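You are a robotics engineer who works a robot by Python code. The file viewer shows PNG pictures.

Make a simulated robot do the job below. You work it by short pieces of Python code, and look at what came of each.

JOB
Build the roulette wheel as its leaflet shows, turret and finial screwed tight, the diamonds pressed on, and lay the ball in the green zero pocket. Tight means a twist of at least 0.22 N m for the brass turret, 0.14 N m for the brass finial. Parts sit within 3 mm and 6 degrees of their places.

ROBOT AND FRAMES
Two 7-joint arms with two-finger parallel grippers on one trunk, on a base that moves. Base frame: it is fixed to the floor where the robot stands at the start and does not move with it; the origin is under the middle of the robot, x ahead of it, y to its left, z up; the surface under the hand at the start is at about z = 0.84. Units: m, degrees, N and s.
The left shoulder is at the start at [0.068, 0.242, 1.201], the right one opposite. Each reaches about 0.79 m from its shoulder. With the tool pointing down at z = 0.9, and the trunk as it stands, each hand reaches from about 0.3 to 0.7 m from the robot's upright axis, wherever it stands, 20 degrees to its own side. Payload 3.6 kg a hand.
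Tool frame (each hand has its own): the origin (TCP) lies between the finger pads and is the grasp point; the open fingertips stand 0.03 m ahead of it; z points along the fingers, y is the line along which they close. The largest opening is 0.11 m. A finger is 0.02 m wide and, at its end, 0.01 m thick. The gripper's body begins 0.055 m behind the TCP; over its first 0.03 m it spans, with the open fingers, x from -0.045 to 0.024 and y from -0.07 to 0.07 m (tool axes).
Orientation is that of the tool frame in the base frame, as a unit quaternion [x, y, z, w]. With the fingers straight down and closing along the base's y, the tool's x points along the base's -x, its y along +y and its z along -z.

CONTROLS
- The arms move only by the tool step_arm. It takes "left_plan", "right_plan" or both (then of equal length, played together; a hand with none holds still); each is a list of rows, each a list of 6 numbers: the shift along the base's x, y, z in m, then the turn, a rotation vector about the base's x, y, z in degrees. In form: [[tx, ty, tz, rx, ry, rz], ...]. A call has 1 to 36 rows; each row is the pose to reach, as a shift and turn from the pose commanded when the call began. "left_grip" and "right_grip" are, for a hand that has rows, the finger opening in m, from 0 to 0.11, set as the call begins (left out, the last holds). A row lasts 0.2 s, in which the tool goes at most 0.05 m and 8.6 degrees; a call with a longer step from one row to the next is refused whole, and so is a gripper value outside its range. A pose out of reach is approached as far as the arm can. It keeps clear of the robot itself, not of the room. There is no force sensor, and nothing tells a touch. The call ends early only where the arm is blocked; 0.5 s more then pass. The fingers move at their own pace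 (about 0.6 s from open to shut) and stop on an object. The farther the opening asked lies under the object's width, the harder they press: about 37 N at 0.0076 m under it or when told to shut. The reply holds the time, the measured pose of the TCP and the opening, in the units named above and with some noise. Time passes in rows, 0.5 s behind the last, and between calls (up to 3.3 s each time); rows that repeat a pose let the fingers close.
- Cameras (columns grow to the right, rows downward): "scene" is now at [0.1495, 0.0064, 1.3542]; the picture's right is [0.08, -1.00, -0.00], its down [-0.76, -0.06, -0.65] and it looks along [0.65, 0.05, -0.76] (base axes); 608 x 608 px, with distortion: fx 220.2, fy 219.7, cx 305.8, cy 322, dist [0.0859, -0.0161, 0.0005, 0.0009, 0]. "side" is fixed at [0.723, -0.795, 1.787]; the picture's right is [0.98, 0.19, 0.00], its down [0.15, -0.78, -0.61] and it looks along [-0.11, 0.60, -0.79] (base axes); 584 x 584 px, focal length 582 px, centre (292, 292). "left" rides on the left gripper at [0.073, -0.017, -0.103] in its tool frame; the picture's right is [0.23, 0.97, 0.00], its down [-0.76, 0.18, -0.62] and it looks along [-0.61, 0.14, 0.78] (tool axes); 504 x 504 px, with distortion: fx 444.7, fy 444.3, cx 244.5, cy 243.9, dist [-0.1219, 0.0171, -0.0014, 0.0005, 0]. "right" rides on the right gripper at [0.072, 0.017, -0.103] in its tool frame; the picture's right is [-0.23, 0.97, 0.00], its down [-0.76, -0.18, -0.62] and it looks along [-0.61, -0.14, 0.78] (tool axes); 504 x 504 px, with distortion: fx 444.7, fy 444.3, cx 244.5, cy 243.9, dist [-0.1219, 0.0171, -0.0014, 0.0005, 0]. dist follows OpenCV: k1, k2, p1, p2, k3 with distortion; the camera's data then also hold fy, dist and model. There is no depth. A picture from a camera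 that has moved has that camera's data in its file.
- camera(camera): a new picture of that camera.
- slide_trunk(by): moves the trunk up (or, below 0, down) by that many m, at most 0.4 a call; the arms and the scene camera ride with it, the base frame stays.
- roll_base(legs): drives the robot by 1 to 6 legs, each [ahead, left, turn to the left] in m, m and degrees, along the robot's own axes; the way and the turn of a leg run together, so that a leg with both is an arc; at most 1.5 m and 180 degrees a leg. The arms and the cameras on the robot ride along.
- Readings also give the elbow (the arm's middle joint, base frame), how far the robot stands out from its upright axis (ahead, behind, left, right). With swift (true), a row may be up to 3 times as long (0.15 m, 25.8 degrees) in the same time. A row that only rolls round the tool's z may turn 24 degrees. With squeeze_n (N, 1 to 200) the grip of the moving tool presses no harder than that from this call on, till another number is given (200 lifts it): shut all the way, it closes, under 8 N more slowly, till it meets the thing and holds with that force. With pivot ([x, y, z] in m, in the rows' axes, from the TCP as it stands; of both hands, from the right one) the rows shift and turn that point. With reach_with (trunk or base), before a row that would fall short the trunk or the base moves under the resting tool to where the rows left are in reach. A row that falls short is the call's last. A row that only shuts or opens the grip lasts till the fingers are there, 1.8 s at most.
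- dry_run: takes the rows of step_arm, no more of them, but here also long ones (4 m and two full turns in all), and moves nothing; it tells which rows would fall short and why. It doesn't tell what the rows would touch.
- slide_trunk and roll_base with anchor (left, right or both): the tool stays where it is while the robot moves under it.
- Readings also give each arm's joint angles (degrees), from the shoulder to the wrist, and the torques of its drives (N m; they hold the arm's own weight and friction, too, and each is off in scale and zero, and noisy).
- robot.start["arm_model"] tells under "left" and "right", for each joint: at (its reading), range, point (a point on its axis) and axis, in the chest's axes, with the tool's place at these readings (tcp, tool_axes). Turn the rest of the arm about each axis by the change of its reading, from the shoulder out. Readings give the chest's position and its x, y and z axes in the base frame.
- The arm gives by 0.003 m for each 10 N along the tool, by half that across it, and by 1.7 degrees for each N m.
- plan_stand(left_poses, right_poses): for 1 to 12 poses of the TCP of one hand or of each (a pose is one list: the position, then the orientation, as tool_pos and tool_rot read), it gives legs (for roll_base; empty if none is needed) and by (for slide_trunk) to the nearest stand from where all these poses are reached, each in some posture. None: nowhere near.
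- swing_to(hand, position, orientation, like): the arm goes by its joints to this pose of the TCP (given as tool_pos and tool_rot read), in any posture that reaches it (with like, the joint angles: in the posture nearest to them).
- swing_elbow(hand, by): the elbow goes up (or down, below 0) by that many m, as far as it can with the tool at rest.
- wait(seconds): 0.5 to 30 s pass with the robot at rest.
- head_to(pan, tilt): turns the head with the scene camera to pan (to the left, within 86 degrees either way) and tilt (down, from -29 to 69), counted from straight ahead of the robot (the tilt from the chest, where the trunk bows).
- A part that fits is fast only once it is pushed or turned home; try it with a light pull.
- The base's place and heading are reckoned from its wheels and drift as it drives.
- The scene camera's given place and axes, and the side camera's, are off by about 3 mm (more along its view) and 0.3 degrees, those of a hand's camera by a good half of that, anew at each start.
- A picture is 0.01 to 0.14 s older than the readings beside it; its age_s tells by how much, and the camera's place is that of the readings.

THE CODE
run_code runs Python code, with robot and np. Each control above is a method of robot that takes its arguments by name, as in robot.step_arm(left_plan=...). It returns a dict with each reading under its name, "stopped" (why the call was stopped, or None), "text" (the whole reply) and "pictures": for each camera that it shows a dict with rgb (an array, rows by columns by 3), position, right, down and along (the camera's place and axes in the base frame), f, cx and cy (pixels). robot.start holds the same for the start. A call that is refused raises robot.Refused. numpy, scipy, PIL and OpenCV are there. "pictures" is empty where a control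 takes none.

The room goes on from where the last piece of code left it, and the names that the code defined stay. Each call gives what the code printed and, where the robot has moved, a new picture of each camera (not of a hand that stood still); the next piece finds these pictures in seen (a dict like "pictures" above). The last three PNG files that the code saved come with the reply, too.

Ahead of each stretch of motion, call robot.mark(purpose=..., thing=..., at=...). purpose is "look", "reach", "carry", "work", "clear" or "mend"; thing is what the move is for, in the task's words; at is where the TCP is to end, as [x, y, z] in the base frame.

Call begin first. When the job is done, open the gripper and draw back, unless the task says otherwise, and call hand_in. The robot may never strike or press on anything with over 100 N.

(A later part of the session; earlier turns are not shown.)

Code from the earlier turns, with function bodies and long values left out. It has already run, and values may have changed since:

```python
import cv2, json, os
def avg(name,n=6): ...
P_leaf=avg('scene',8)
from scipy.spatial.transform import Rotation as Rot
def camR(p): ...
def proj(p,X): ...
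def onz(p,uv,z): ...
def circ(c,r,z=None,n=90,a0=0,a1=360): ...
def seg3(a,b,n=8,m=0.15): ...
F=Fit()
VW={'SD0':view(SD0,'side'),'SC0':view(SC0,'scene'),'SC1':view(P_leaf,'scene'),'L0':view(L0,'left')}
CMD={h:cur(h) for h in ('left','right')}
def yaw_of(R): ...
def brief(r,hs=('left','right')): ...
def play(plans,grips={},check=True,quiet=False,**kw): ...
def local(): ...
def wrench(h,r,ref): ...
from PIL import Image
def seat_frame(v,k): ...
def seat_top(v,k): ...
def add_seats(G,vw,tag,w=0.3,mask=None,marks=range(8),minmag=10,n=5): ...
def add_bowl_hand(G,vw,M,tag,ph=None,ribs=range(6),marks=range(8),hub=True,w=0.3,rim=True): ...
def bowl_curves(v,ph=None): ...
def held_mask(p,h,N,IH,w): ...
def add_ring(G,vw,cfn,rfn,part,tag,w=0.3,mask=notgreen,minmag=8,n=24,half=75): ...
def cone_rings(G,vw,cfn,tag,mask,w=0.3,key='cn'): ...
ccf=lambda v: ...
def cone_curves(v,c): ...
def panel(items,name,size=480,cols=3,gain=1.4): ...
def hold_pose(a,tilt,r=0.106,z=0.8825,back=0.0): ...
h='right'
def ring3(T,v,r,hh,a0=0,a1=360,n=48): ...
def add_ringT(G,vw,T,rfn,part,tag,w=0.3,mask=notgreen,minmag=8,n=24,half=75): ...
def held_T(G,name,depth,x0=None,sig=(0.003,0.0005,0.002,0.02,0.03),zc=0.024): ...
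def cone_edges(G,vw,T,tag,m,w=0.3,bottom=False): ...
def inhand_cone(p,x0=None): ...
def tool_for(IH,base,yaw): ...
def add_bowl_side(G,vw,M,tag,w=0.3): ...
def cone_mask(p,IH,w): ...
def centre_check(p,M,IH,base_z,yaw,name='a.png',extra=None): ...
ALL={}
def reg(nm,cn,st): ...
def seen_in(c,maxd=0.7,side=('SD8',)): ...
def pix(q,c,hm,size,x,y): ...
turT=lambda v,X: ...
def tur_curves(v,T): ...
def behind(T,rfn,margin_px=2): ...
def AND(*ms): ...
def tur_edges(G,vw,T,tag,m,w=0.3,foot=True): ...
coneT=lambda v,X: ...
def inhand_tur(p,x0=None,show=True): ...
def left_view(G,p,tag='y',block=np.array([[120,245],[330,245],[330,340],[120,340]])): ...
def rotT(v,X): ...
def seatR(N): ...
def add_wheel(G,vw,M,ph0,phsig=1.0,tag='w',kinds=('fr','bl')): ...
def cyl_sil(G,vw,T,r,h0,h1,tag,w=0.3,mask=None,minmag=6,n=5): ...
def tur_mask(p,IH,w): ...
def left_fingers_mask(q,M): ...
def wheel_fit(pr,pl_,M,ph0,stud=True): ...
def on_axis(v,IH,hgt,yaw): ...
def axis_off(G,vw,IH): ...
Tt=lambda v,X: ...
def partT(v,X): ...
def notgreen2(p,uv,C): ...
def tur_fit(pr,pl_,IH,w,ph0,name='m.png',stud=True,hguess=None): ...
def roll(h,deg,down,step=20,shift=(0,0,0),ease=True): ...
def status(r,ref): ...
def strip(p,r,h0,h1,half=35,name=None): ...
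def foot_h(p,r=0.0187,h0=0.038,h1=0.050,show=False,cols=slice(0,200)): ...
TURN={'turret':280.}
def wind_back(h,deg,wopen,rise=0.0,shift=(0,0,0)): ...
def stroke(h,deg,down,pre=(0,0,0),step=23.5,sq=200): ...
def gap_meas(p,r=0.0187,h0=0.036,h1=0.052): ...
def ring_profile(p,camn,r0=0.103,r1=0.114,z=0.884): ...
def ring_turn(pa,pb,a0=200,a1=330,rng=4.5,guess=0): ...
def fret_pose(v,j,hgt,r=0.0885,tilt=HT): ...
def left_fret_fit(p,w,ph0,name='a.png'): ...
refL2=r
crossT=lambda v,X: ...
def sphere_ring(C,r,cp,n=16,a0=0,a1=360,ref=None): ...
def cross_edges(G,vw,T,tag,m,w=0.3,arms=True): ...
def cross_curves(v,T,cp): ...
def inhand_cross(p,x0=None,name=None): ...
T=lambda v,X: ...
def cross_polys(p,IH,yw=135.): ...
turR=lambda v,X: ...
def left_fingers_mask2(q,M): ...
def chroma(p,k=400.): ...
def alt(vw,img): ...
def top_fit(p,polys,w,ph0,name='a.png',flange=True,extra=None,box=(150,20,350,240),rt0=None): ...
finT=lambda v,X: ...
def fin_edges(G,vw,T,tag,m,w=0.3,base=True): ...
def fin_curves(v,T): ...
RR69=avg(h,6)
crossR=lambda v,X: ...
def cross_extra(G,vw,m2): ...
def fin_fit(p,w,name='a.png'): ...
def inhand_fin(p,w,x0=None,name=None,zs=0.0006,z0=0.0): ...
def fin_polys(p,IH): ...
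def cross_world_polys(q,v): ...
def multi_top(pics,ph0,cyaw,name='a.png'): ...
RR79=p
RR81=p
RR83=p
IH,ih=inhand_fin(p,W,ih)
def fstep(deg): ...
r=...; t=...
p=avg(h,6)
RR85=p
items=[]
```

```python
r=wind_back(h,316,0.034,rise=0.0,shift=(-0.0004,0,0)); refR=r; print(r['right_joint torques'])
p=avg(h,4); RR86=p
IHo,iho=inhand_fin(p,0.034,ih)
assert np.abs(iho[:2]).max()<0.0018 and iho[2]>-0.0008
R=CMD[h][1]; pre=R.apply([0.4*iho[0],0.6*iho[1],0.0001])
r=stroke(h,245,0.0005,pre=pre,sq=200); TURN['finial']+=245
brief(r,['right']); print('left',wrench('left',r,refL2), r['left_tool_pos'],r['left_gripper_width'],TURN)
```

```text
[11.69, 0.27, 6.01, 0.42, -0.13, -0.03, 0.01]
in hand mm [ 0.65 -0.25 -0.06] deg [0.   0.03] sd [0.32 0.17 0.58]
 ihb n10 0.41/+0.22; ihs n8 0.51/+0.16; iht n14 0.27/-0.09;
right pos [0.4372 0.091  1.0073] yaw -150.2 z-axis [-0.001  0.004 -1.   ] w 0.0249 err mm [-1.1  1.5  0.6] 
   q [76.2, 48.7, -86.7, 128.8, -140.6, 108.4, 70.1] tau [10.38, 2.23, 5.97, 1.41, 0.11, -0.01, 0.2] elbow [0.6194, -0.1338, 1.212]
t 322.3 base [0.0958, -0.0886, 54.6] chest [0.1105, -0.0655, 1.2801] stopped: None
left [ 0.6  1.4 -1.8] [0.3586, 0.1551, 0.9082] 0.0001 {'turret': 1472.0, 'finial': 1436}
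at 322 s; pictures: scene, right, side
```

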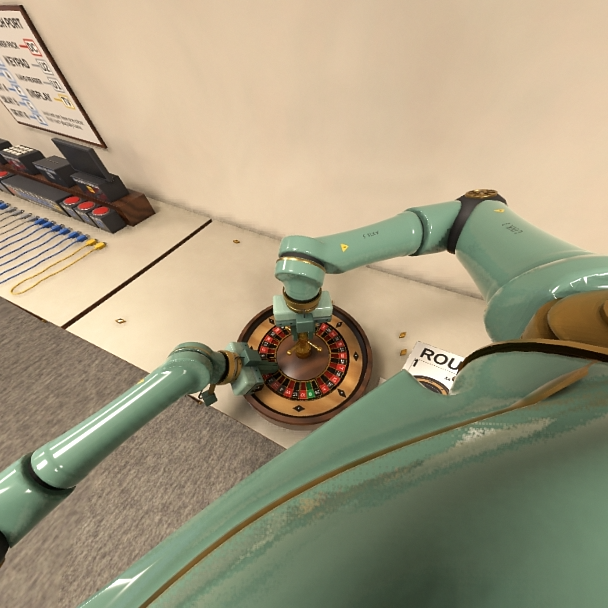

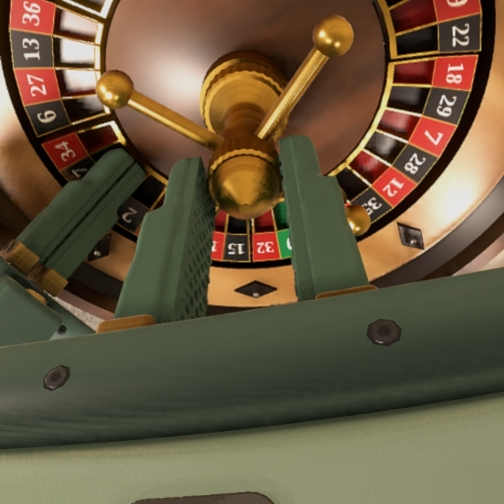

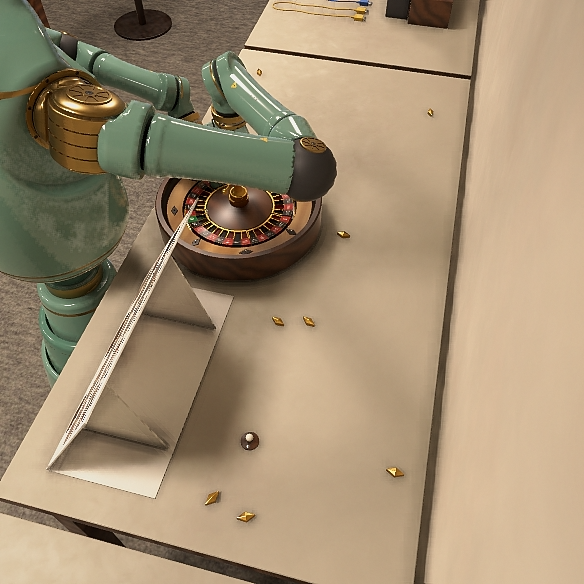

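```python
print('yaw cmd',yaw_of(CMD[h][1]))
r,t=fstep(5)
print(r['right_joint torques'],r['left_tool_pos'])
```

```text
yaw cmd -150.75937301218272
1441 tau7 0.22 left [ 0.3  2.6 -0.1] yaw -155.5 cmd -155.8 0.0249 0.0001
[10.19, 2.22, 6.74, 0.76, -0.41, 0.05, 0.22] [0.3586, 0.155, 0.9078]
at 323 s; pictures: scene, right, side
```

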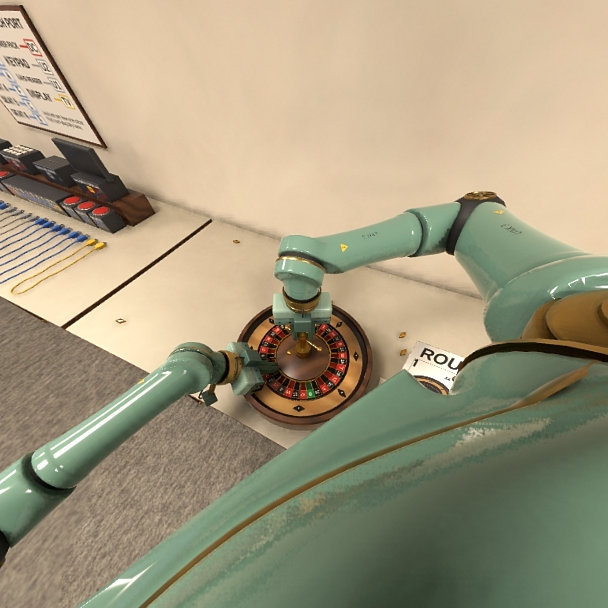

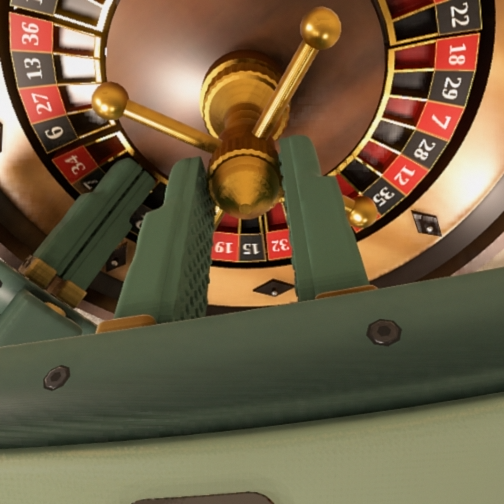

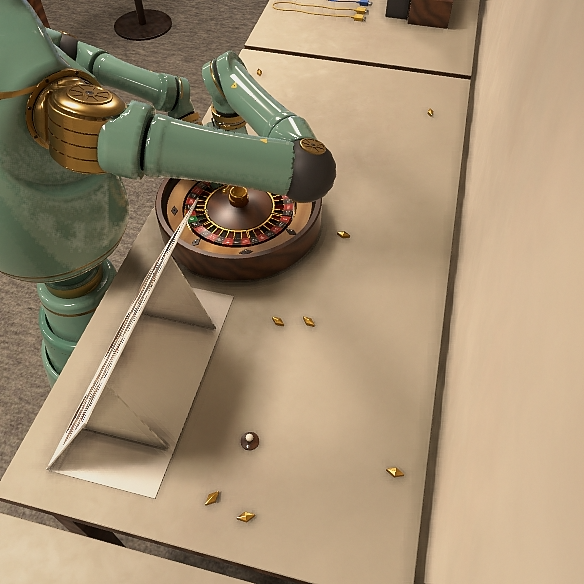

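```python
r=play({h:roll(h,4,0,step=12,ease=False)},quiet=True); TURN['finial']+=4
print(r['right_joint torques'],wrench('left',r,refL2),r['left_tool_pos'],yaw_of(Rot.from_quat(r['right_tool_rot'])),yaw_of(CMD[h][1]),r['right_gripper_width'])
p=avg(h,4); RR87=p; LD19=avg('left',3); SD10=avg('side',8); SCRb=avg('scene',6)
G,vw=multi_top([(RR69,[],0.038),(p,fin_polys(p,IH),0.0249)],-132.1,75.5); print(axis_off(G,vw,IH),TURN)
```

```text
[10.14, 2.47, 6.46, 1.13, -0.25, -0.09, 0.26] [ 1.4  2.8 -1.2] [0.3586, 0.1549, 0.9077] -159.15484892808973 -159.7593292929289 0.0249
cp [-0.     -0.0001  0.0918  0.0016 -0.0005 75.5509] +- [0.0002 0.0002 0.0005 0.0079 0.0087 0.1907]
stp [0.1091] +- [0.0006]
rt [-0.0008  0.0001  0.0004  0.0038  0.0019] +- [0.0003 0.0003 0.0004 0.0033 0.0029]
phx [-132.2822] +- [0.1355]
 cr0t n12 0.31/-0.08; cr0h n4 0.27/+0.02; cr0b n15 0.35/+0.33; cr0a n22 0.35/+0.07; cr1b n14 0.32/+0.27; cr1a n3 0.85/+0.85;
 stop n9 0.44/+0.25; ss n6 0.44/+0.17;
foot on rotor axis mm [  0.66   0.86 103.58] lean to it [0.2  0.55]
[0.0007 0.0009 0.1036] {'turret': 1472.0, 'finial': 1445}
at 323 s; pictures: scene, right, side, a.png
```

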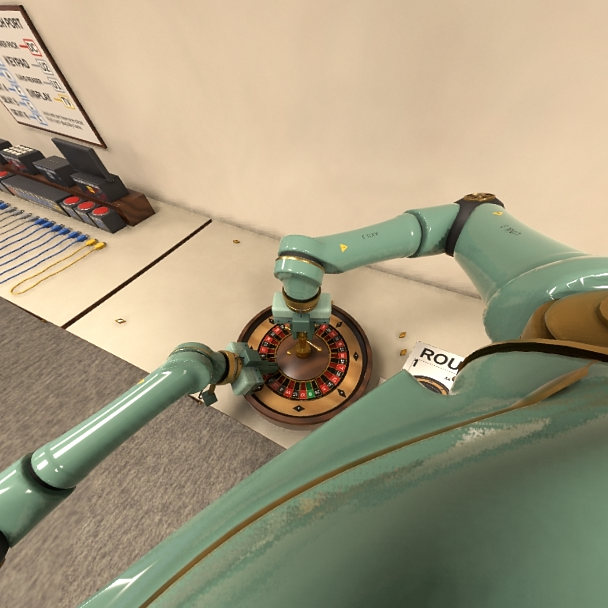

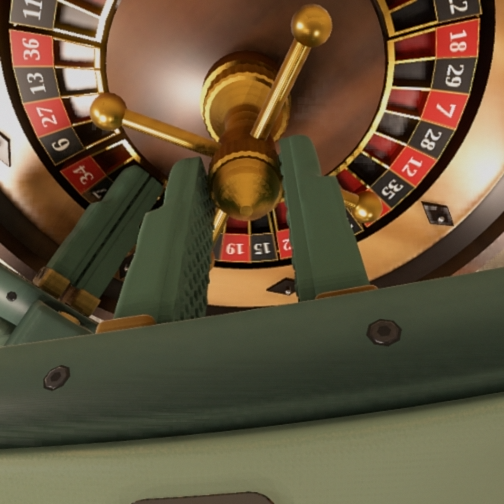

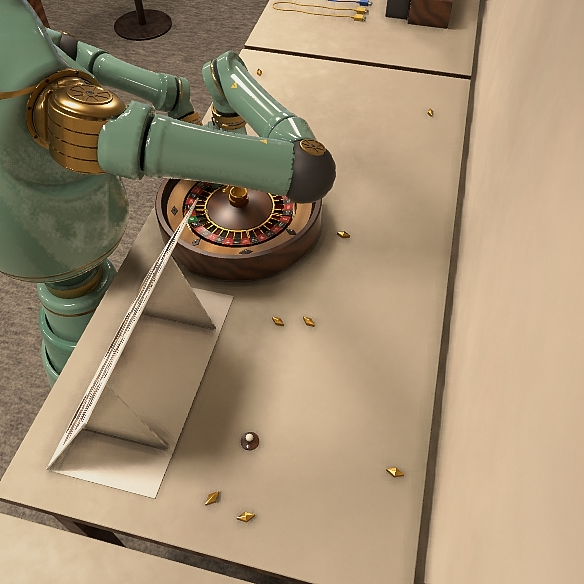

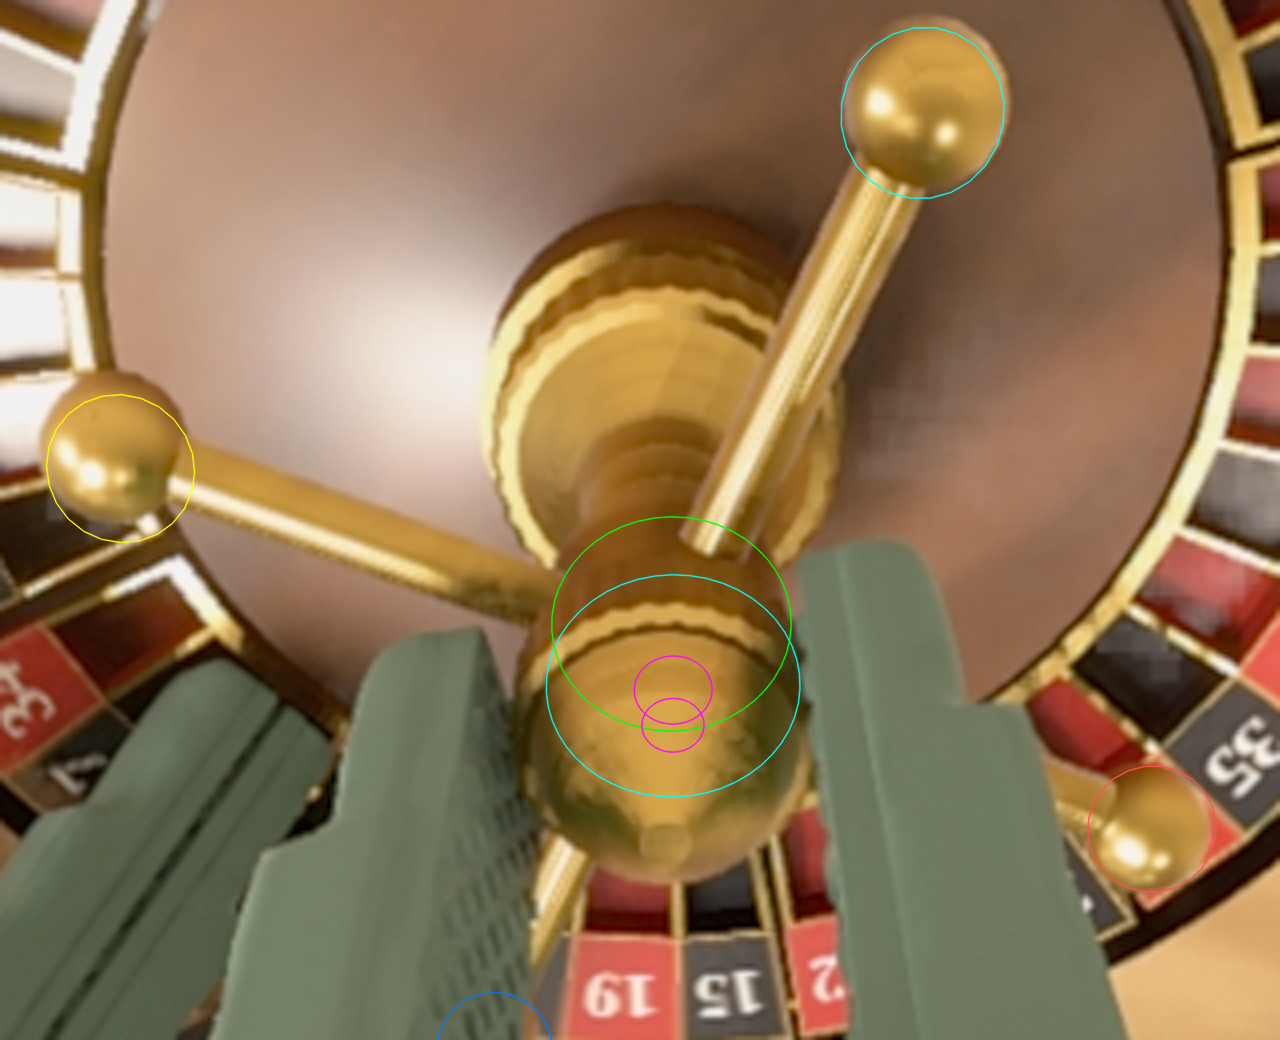

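```python
import os
for i in range(61,88): reg('RR%d'%i,'right','R3')
reg('SD10','side',None)
DP={1:(0.84,0.57),2:(0.345,0.66),3:(0.67,0.087),4:(0.635,-0.155),5:(0.575,-0.163),6:(0.825,-0.425),7:(0.60,-0.54),8:(0.54,-0.52)}
for k,c in DP.items():
    c3=np.r_[c,0.843]; nm=seen_in(c3,side=('SD10',)); print(k,[(n,round(float(np.linalg.norm(VW[n](F.v)['position']-c3)),2)) for n in nm])
c3=np.array([0.577,-0.415,0.85]); print('ball',[(n,round(float(np.linalg.norm(VW[n](F.v)['position']-c3)),2)) for n in seen_in(c3,side=('SD10',))])
print(os.listdir('pics')[:50])
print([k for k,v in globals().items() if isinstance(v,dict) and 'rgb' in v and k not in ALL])
```

```text
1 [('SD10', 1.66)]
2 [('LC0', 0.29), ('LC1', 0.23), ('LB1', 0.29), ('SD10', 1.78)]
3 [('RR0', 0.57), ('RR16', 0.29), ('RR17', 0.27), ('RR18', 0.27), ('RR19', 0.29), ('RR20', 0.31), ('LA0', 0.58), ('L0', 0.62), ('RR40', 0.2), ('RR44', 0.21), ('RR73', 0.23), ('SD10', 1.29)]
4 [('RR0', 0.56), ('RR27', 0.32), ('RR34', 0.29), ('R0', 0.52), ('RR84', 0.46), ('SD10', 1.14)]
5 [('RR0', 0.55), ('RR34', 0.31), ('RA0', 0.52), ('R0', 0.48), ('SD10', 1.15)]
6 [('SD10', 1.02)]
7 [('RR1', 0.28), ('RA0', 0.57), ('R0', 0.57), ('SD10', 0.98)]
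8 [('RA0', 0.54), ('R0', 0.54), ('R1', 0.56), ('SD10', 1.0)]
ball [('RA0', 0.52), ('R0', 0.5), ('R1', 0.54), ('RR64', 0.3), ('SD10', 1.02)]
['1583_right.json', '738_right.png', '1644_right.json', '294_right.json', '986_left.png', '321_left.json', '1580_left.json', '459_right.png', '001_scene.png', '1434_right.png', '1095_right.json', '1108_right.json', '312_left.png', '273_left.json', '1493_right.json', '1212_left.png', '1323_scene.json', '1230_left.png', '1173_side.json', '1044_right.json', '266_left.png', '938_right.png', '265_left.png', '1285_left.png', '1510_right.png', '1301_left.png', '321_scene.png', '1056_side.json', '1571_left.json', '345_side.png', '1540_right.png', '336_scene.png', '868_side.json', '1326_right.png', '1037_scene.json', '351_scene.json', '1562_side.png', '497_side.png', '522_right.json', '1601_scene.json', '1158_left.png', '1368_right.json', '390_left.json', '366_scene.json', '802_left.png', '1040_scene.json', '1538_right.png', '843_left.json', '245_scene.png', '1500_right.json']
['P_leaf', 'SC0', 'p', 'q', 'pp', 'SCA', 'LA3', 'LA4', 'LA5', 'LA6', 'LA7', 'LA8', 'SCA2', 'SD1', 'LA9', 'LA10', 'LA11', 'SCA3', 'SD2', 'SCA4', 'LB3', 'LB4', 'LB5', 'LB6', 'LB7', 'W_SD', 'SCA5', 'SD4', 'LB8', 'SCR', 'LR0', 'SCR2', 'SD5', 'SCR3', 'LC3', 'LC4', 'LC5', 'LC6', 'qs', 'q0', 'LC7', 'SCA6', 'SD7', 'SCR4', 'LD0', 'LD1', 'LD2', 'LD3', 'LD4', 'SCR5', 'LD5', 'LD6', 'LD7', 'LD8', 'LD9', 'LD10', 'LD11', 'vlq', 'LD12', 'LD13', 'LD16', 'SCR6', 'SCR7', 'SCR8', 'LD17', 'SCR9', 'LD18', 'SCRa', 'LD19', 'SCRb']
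at 323 s; pictures: none, as the robot has not moved
```

```python
im=Image.fromarray(P_leaf['rgb']); print(im.size); im.resize((im.size[0]*2,im.size[1]*2),Image.LANCZOS).save('a.png')
items=[]
for k,nms in [(3,['RR16','RR17','RR18','RR19','RR20','RR40','RR44','RR73']),(2,['LC0','LC1','LB1']),(4,['RR27','RR34']),(5,['RR34']),(7,['RR1'])]:
    for n in nms: items.append((VW[n](F.v),[],np.r_[DP[k],0.843],0.035))
items.append((VW['RR64'](F.v),[],c3,0.035))
panel(items,'b.png',size=360,cols=4,gain=1.2)
```

```text
(608, 608)
at 323 s; pictures: a.png, b.png
```

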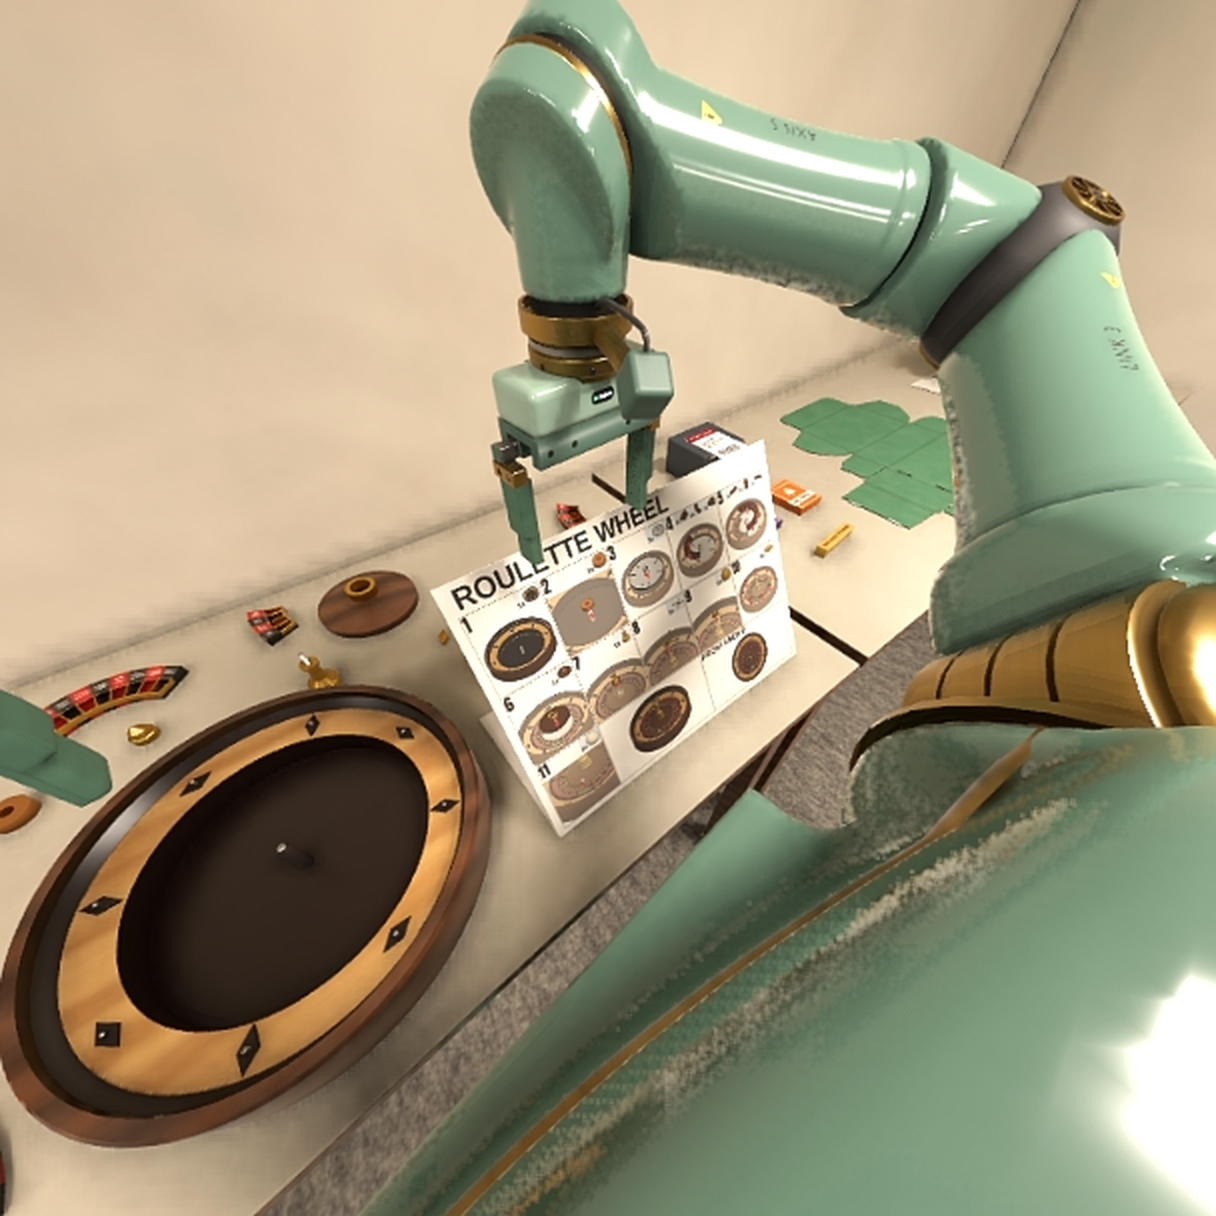

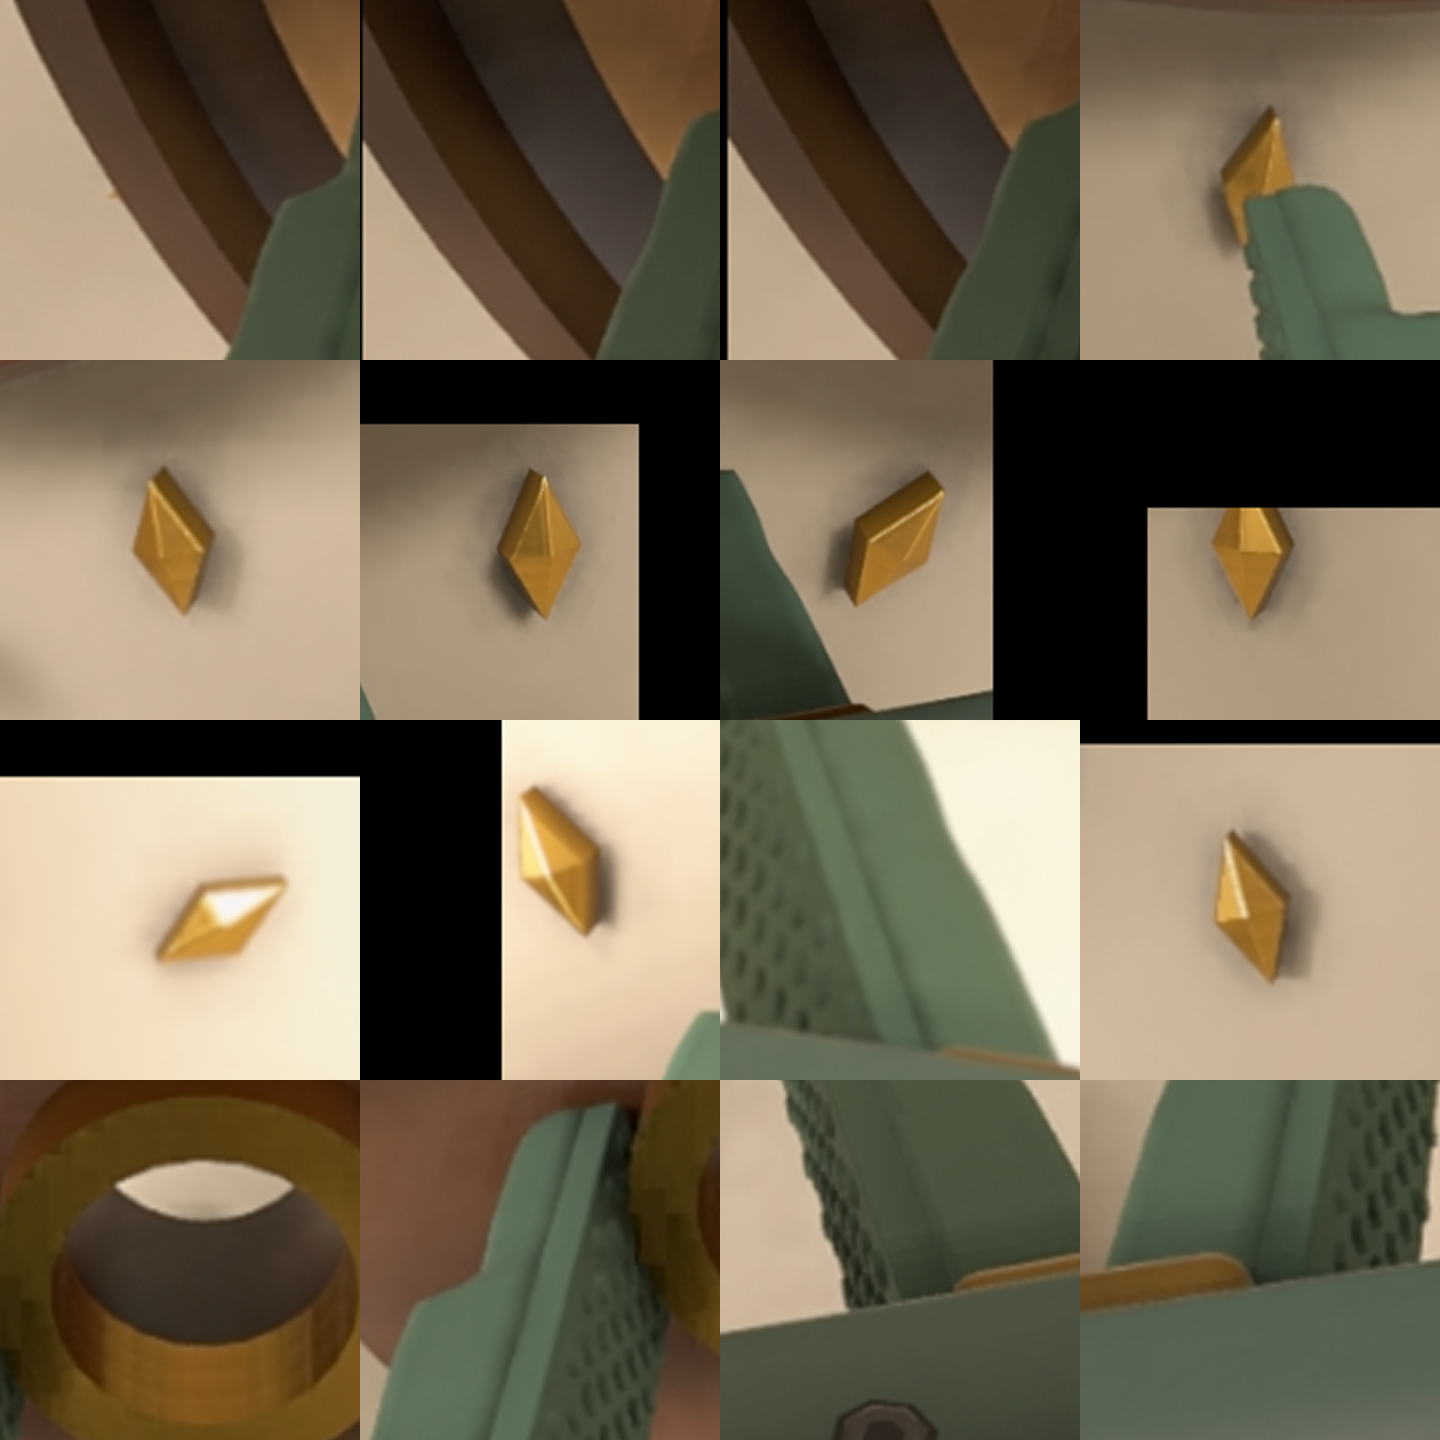

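```python
print(F.v['tab'],F.v['seat'],F.v['rp'],F.v['ph'],F.v['B'],F.v['ap_in'],F.v['ap_out'],F.v['rim'])
items=[(VW[n](F.v),[],np.r_[DP[k],0.843],0.024) for k,n in [(3,'RR19'),(3,'RR20'),(3,'RR40'),(3,'RR44'),(2,'LC1'),(4,'RR27')]]
panel(items,'b.png',size=520,cols=3,gain=1.3)
```

```text
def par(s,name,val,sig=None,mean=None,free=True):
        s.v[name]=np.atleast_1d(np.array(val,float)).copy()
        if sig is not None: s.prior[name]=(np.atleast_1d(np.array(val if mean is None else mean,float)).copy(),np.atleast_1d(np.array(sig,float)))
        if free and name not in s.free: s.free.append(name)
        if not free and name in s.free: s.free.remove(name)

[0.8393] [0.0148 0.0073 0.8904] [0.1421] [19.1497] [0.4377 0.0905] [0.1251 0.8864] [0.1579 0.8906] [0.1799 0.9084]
at 323 s; pictures: b.png
```

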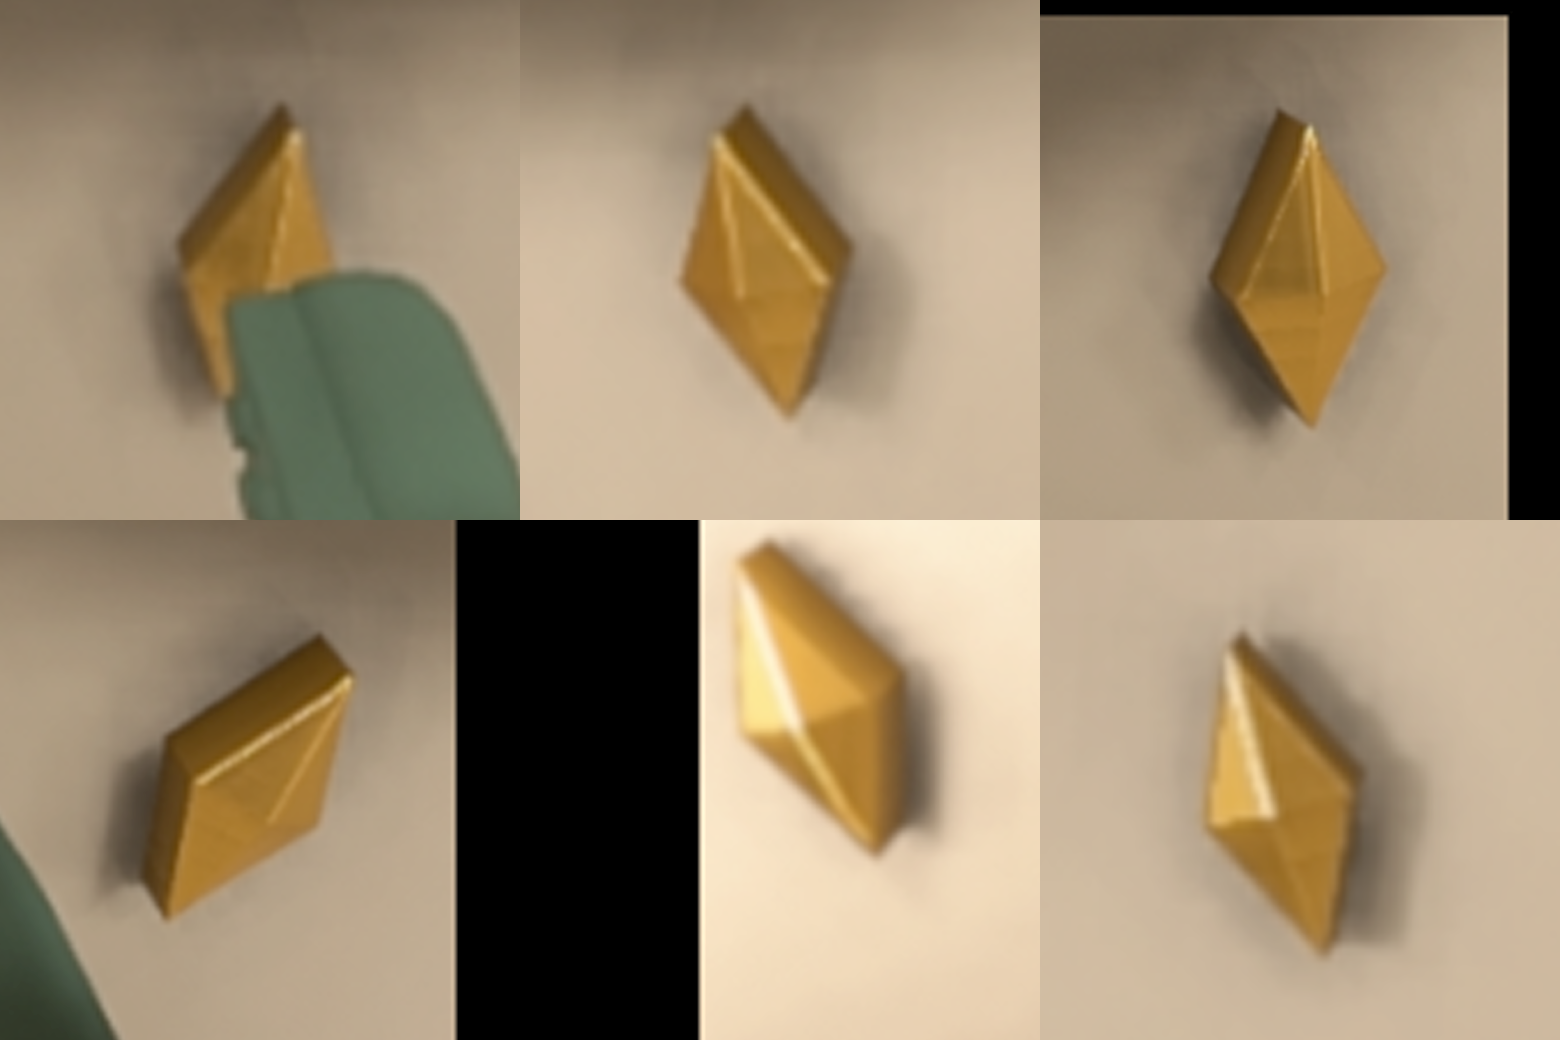

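```python
def dia_pts(v):
    a,b,hw,ha=v['dm']; Q=np.array([[a,0],[0,b],[-a,0],[0,-b]])
    return np.r_[np.c_[Q,np.zeros(4)],np.c_[Q,np.full(4,hw)],[[0,0,ha]]]
def tabT(name):
    def T(v,X): x,y,a=v[name]; c,s=np.cos(np.radians(a)),np.sin(np.radians(a)); X=np.asarray(X); return np.c_[x+c*X[:,0]-s*X[:,1],y+s*X[:,0]+c*X[:,1],v['tab'][0]+X[:,2]]
    return T
def dia_curves(v,T):
    P=T(v,dia_pts(v)); return [P[[0,1,2,3,0]],P[[4,5,6,7,4]],P[[4,8,6]],P[[5,8,7]]]
OBS={('RR20',3):dict(ub=(746,103),ut=(717,138),rb=(852,245),rt=(828,283),lt=(681,284),dt=(790,420),ap=(741,298)),
('RR40',3):dict(ub=(1279,109),ut=(1310,127),lb=(1210,277),lt=(1243,300),rt=(1388,268),dt=(1312,430),ap=(1325,297)),
('RR44',3):dict(ub=(320,634),ut=(353,678),lb=(167,738),lt=(197,783),db=(143,880),dt=(168,921),rt=(319,826),ap=(273,820)),
('LC1',2):dict(ub=(771,540),ut=(738,563),rb=(904,673),rt=(873,698),db=(907,828),dt=(877,858),lt=(743,733),ap=(798,725)),
('RR27',4):dict(ub=(1243,631),ut=(1230,650),rb=(1365,775),rt=(1350,792),lt=(1206,828),dt=(1325,957),ap=(1271,818))}
IDX=dict(ub=0,lb=1,db=2,rb=3,ut=4,lt=5,dt=6,rt=7,ap=8)
G=local(); G.par('dm',[0.015,0.0075,0.006,0.009])
for (n,k),o in OBS.items():
    q=VW[n](F.v); uv={kk:pix(q,np.r_[DP[k],0.843],0.024,520,*xy) for kk,xy in o.items()}
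    A=onz(q,uv['ut'],0.845); Bq=onz(q,uv['dt'],0.845); c=(A+Bq)/2; G.par('p'+n,[c[0],c[1],np.degrees(np.arctan2(*(A-Bq)[[1,0]]))]); T=tabT('p'+n)
    for kk,u in uv.items(): G.point(VW[n],lambda v,T=T,i=IDX[kk]:T(v,dia_pts(v))[[i]],u[None],tag=n)
G.solve((3,1.5)); G.report()
panel([(VW[n](F.v),dia_curves(G.v,tabT('p'+n)),np.r_[DP[k],0.843],0.024) for n,k in OBS],'b.png',size=520,cols=3,gain=1.3); GD=G
```

```text
dm [0.0147 0.0072 0.0076 0.0106] +- [0.0001 0.0001 0.0002 0.0003]
pRR20 [  0.6699   0.0855 171.5801] +- [0.0001 0.0002 0.7017]
pRR40 [  0.6709   0.0864 171.4345] +- [0.0001 0.0001 0.4135]
pRR44 [  0.6704   0.0851 172.0387] +- [0.0001 0.0001 0.4634]
pLC1 [  0.3502   0.6688 111.249 ] +- [0.0001 0.0001 0.4509]
pRR27 [  0.6347  -0.1573 148.3116] +- [0.0001 0.0001 0.7118]
 RR20 n14 0.11/-0.02; RR40 n14 0.26/+0.13; RR44 n16 0.18/+0.08; LC1 n16 0.27/+0.03; RR27 n14 0.20/+0.01;
at 323 s; pictures: b.png
```

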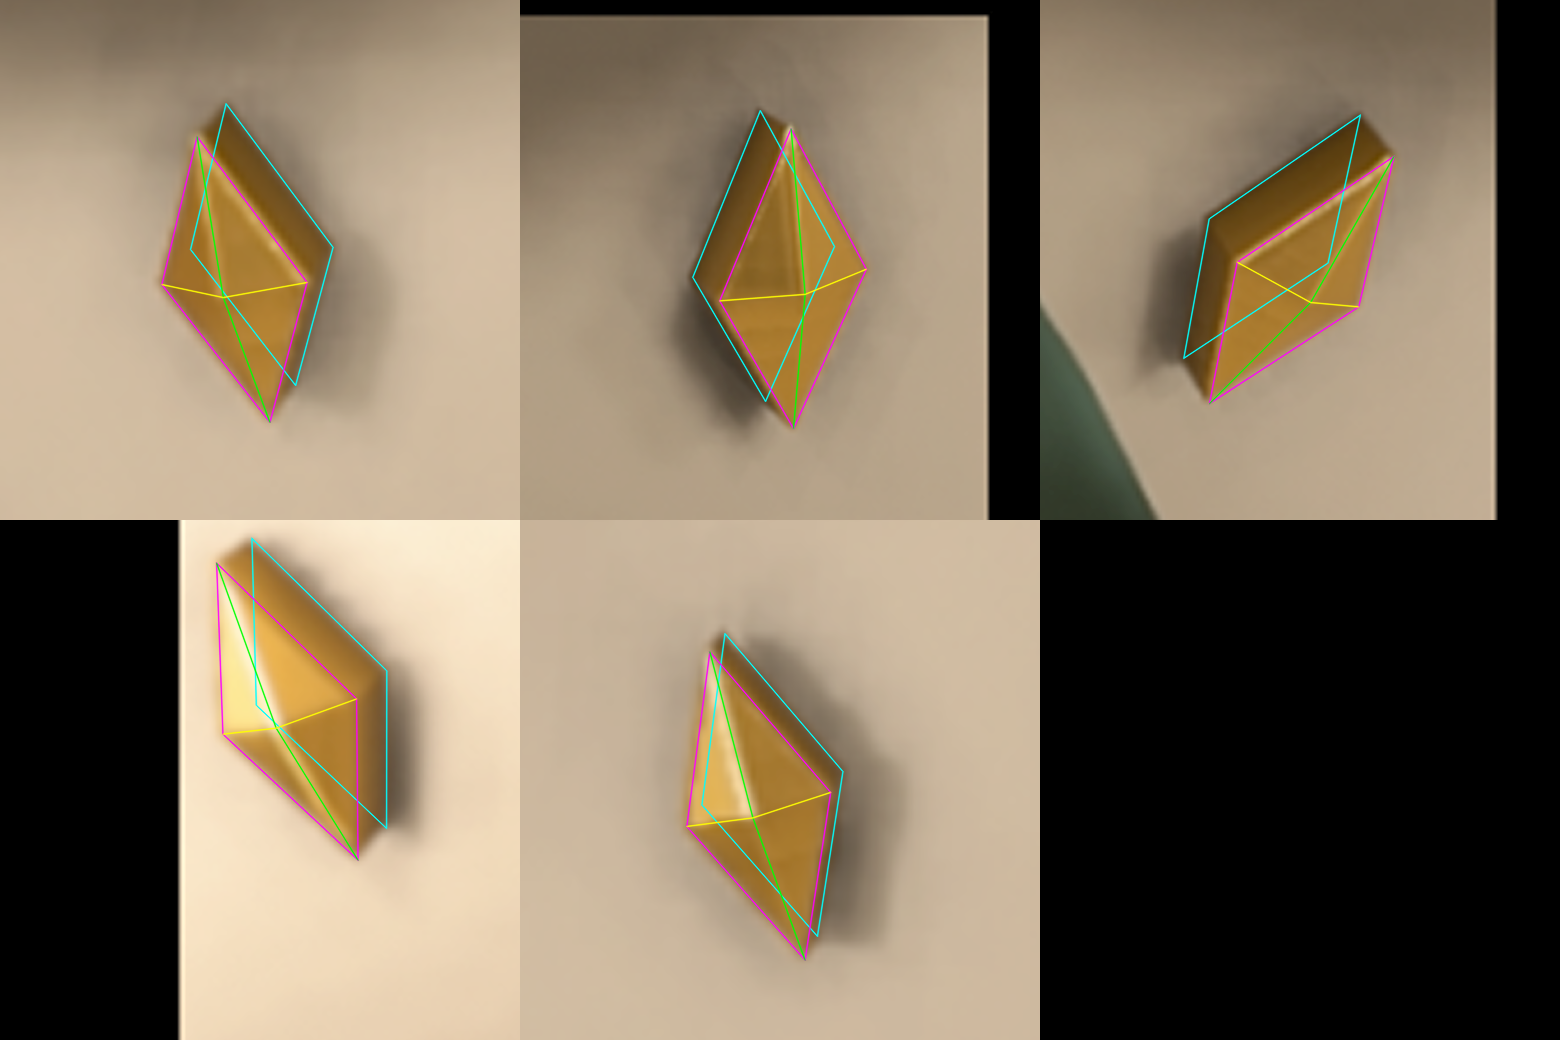

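```python
F.v['dm']=np.array([0.0149,0.0074,0.0077,0.0107])
print(F.v['rim_r'], F.v['mk'])
v=F.v; items=[]
for n,k in [('RR17',0),('RR16',0),('RR18',0)]:
    pass
# pictures that see a seat from close by
best=[]
for k in range(8):
    o=seat_frame(v,k)[0]
    for n in seen_in(o,maxd=0.22,side=()):
        q=VW[n](v); d=q['position']-o; er=(o-np.r_[v['B'],o[2]])/0.1421; best.append((round(float(np.linalg.norm(d)),3),n,k,round(float(d@er),3),round(float(d[2]),3)))
print(sorted(best)[:40])
```

```text
[0.1215 0.0071] [ 0.0162 -0.0076]
[(0.152, 'RR17', 7, -0.072, 0.12), (0.152, 'RR25', 1, -0.049, 0.128), (0.152, 'RR26', 1, -0.049, 0.128), (0.153, 'RR18', 7, -0.073, 0.12), (0.153, 'RR24', 1, -0.052, 0.128), (0.173, 'RR23', 1, -0.043, 0.154), (0.177, 'RR16', 7, -0.073, 0.149), (0.186, 'RR6', 4, -0.111, 0.121), (0.187, 'RR7', 4, -0.112, 0.121), (0.193, 'RR5', 4, -0.114, 0.129), (0.196, 'RR12', 2, -0.075, 0.156), (0.215, 'RR4', 4, -0.114, 0.16), (0.222, 'RR13', 2, -0.085, 0.186), (0.25, 'RR60', 3, -0.18, 0.161)]
at 323 s; pictures: none, as the robot has not moved
```

```python
v=F.v; items=[]
for n,k in [('RR17',7),('RR25',1),('RR23',1),('RR6',4),('RR12',2),('RR16',7)]:
    o=seat_frame(v,k)[0]; q=VW[n](v); a=v['ph'][0]+45*k
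    cs=[circ(v['B'],*v['ap_out'],n=40,a0=a-25,a1=a+25),circ(v['B'],*v['rim'],n=40,a0=a-25,a1=a+25),circ(v['B'],0.170,0.9084,n=40,a0=a-25,a1=a+25),circ(v['B'],0.170,0.896,n=40,a0=a-25,a1=a+25)]
    er=(o-np.r_[v['B'],o[2]])/0.1421
    items.append((q,cs,o+er*0.012,0.04))
panel(items,'b.png',size=520,cols=3,gain=1.8)
```

```text
at 323 s; pictures: b.png
```

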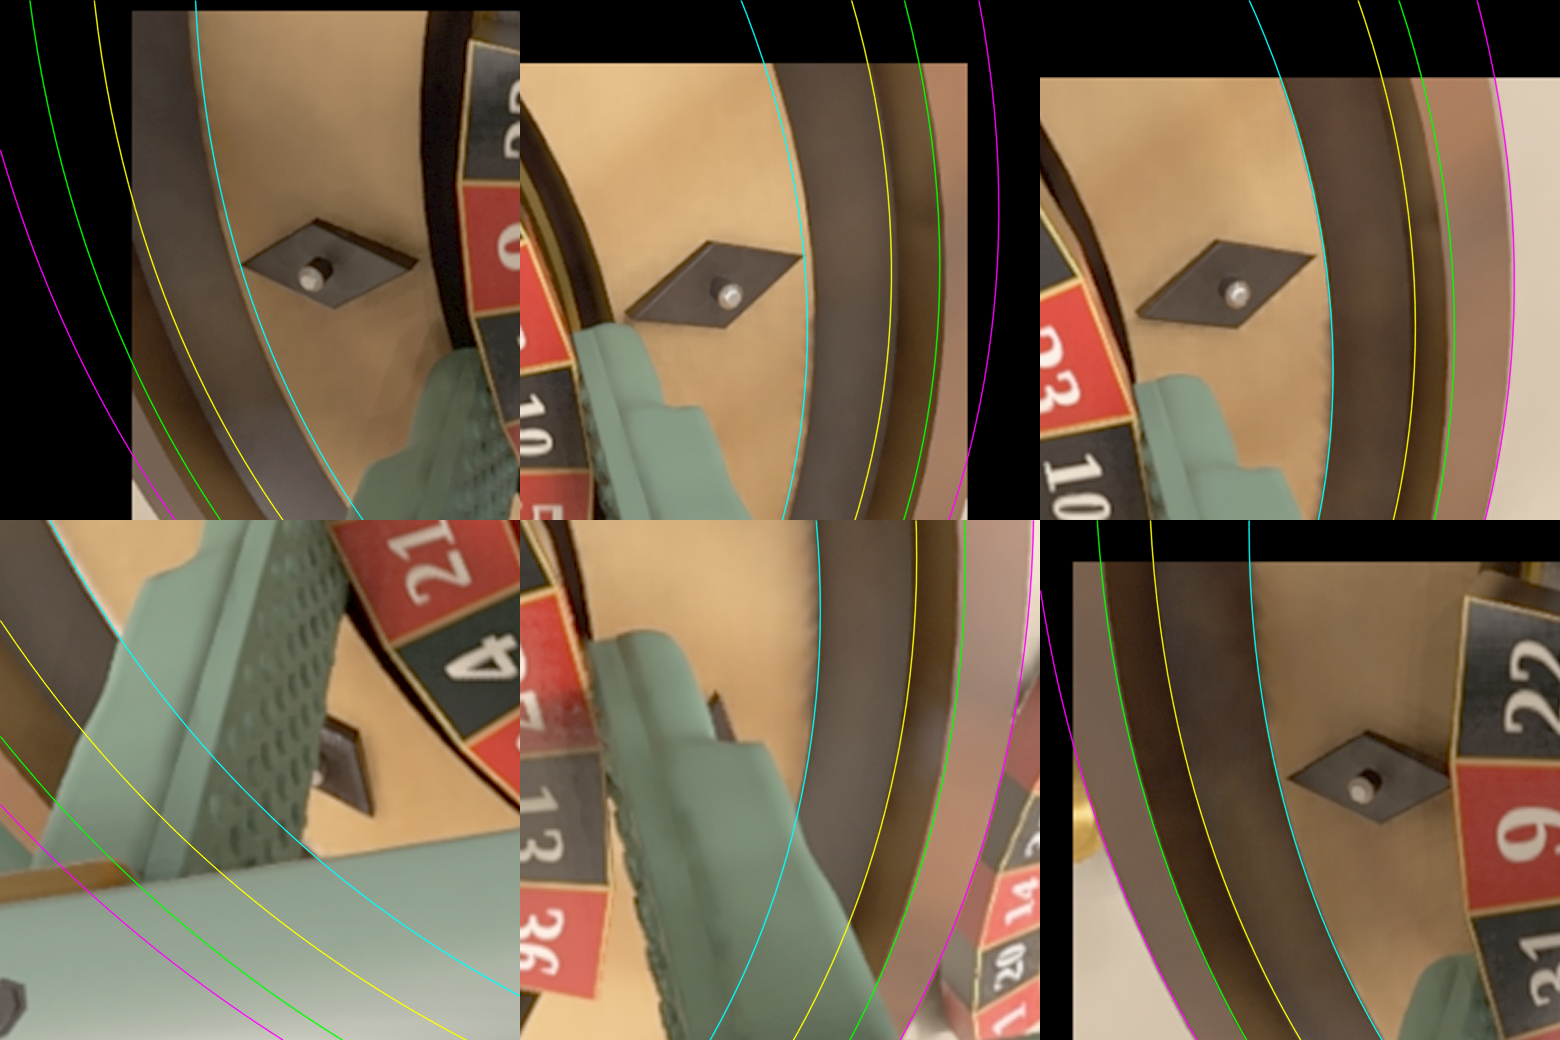

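```python
from scipy.spatial import ConvexHull
def dia_edges(G,vw,T,tag,mask=None,w=0.4,n=5,minmag=6,img=None,extra=()):
    q=vw(G.v); uv=proj(q,T(G.v,dia_pts(G.v))); hv=list(ConvexHull(uv).vertices); vc=alt(vw,chroma(q) if img is None else img)
    for i,j in zip(hv,hv[1:]+hv[:1]):
        L=np.linalg.norm(uv[i]-uv[j])
        if L<2.5: continue
        nn=int(np.clip(L/3,2,n*2))
        G.edge(vc,lambda v,i=i,j=j,nn=nn:(lambda P:seg3(P[i],P[j],nn,0.2 if nn>2 else 0.35))(T(v,dia_pts(v))),w=w,minmag=minmag,mask=mask,tag=tag)
def dia_guess(q,c,rad=0.03):
    ch=chroma(q)[...,0]; uv0=proj(q,np.r_[c[:2],0.844][None])[0]; Y=(np.r_[c[:2],0.844]-q['position'])@camR(q).T; rp=rad*q['f']/Y[2]
    yy,xx=np.mgrid[:ch.shape[0],:ch.shape[1]]; win=np.hypot(xx-uv0[0],yy-uv0[1])<rp; bg=np.median(ch[win]); m=(win&(ch>(bg+np.percentile(ch[win],98.5))/2)).astype(np.uint8)
    n,lab,st,cen=cv2.connectedComponentsWithStats(m); k=1+np.argmax(st[1:,4]); U=np.c_[xx[lab==k],yy[lab==k]].astype(float)
    X=np.array([onz(q,u,0.8445) for u in U[::max(1,len(U)//300)]])[:,:2]; w_,V=np.linalg.eigh(np.cov(X.T)); return np.r_[X.mean(0),np.degrees(np.arctan2(V[1,1],V[0,1]))%180]
SD11=avg('side',16); reg('SD11','side',None)
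DD={}; items=[]
for k,c in DP.items():
    q=VW['SD11'](F.v); g=dia_guess(q,c,0.027); G=local(); G.par('p',g,[0.003,0.003,20]); T=tabT('p'); dia_edges(G,VW['SD11'],T,'s',minmag=3); G.solve((1.5,1.2),show=False); DD[k]=G.v['p'].copy(); print(k,g.round(4),G.v['p'].round(4),G.sd['p'].round(4))
    items.append((q,dia_curves(G.v,T)[:2],np.r_[G.v['p'][:2],0.843],0.03))
items.append((q,[],np.array([0.577,-0.415,0.85]),0.03))
panel(items,'b.png',size=400,cols=3)
```

```text
1 [ 0.8392  0.5657 94.0104] [ 0.839   0.5666 96.7732] [0.0011 0.0022 7.6092]
2 [  0.3508   0.664  109.9595] [  0.3502   0.6653 110.1388] [0.0016 0.0023 7.7918]
3 [0.6731 0.082  1.1096] [ 0.6726  0.0836 -1.4551] [0.0024 0.0016 8.0303]
4 [  0.635   -0.1584 141.2561] [  0.6346  -0.1575 147.3831] [0.0017 0.0015 7.1025]
5 [  0.5762  -0.1696 146.9148] [  0.5757  -0.1684 151.2919] [0.0016 0.0014 6.8553]
6 [ 0.8279 -0.4292  3.9941] [ 0.8283 -0.4301  8.5806] [0.0018 0.0011 6.3503]
7 [ 0.6024 -0.5445 27.0931] [ 0.6016 -0.5446 22.9027] [0.0021 0.0015 6.9386]
8 [ 0.5413 -0.524  64.2924] [ 0.5405 -0.5244 56.4079] [0.001  0.0012 5.4453]
at 323 s; pictures: b.png
```

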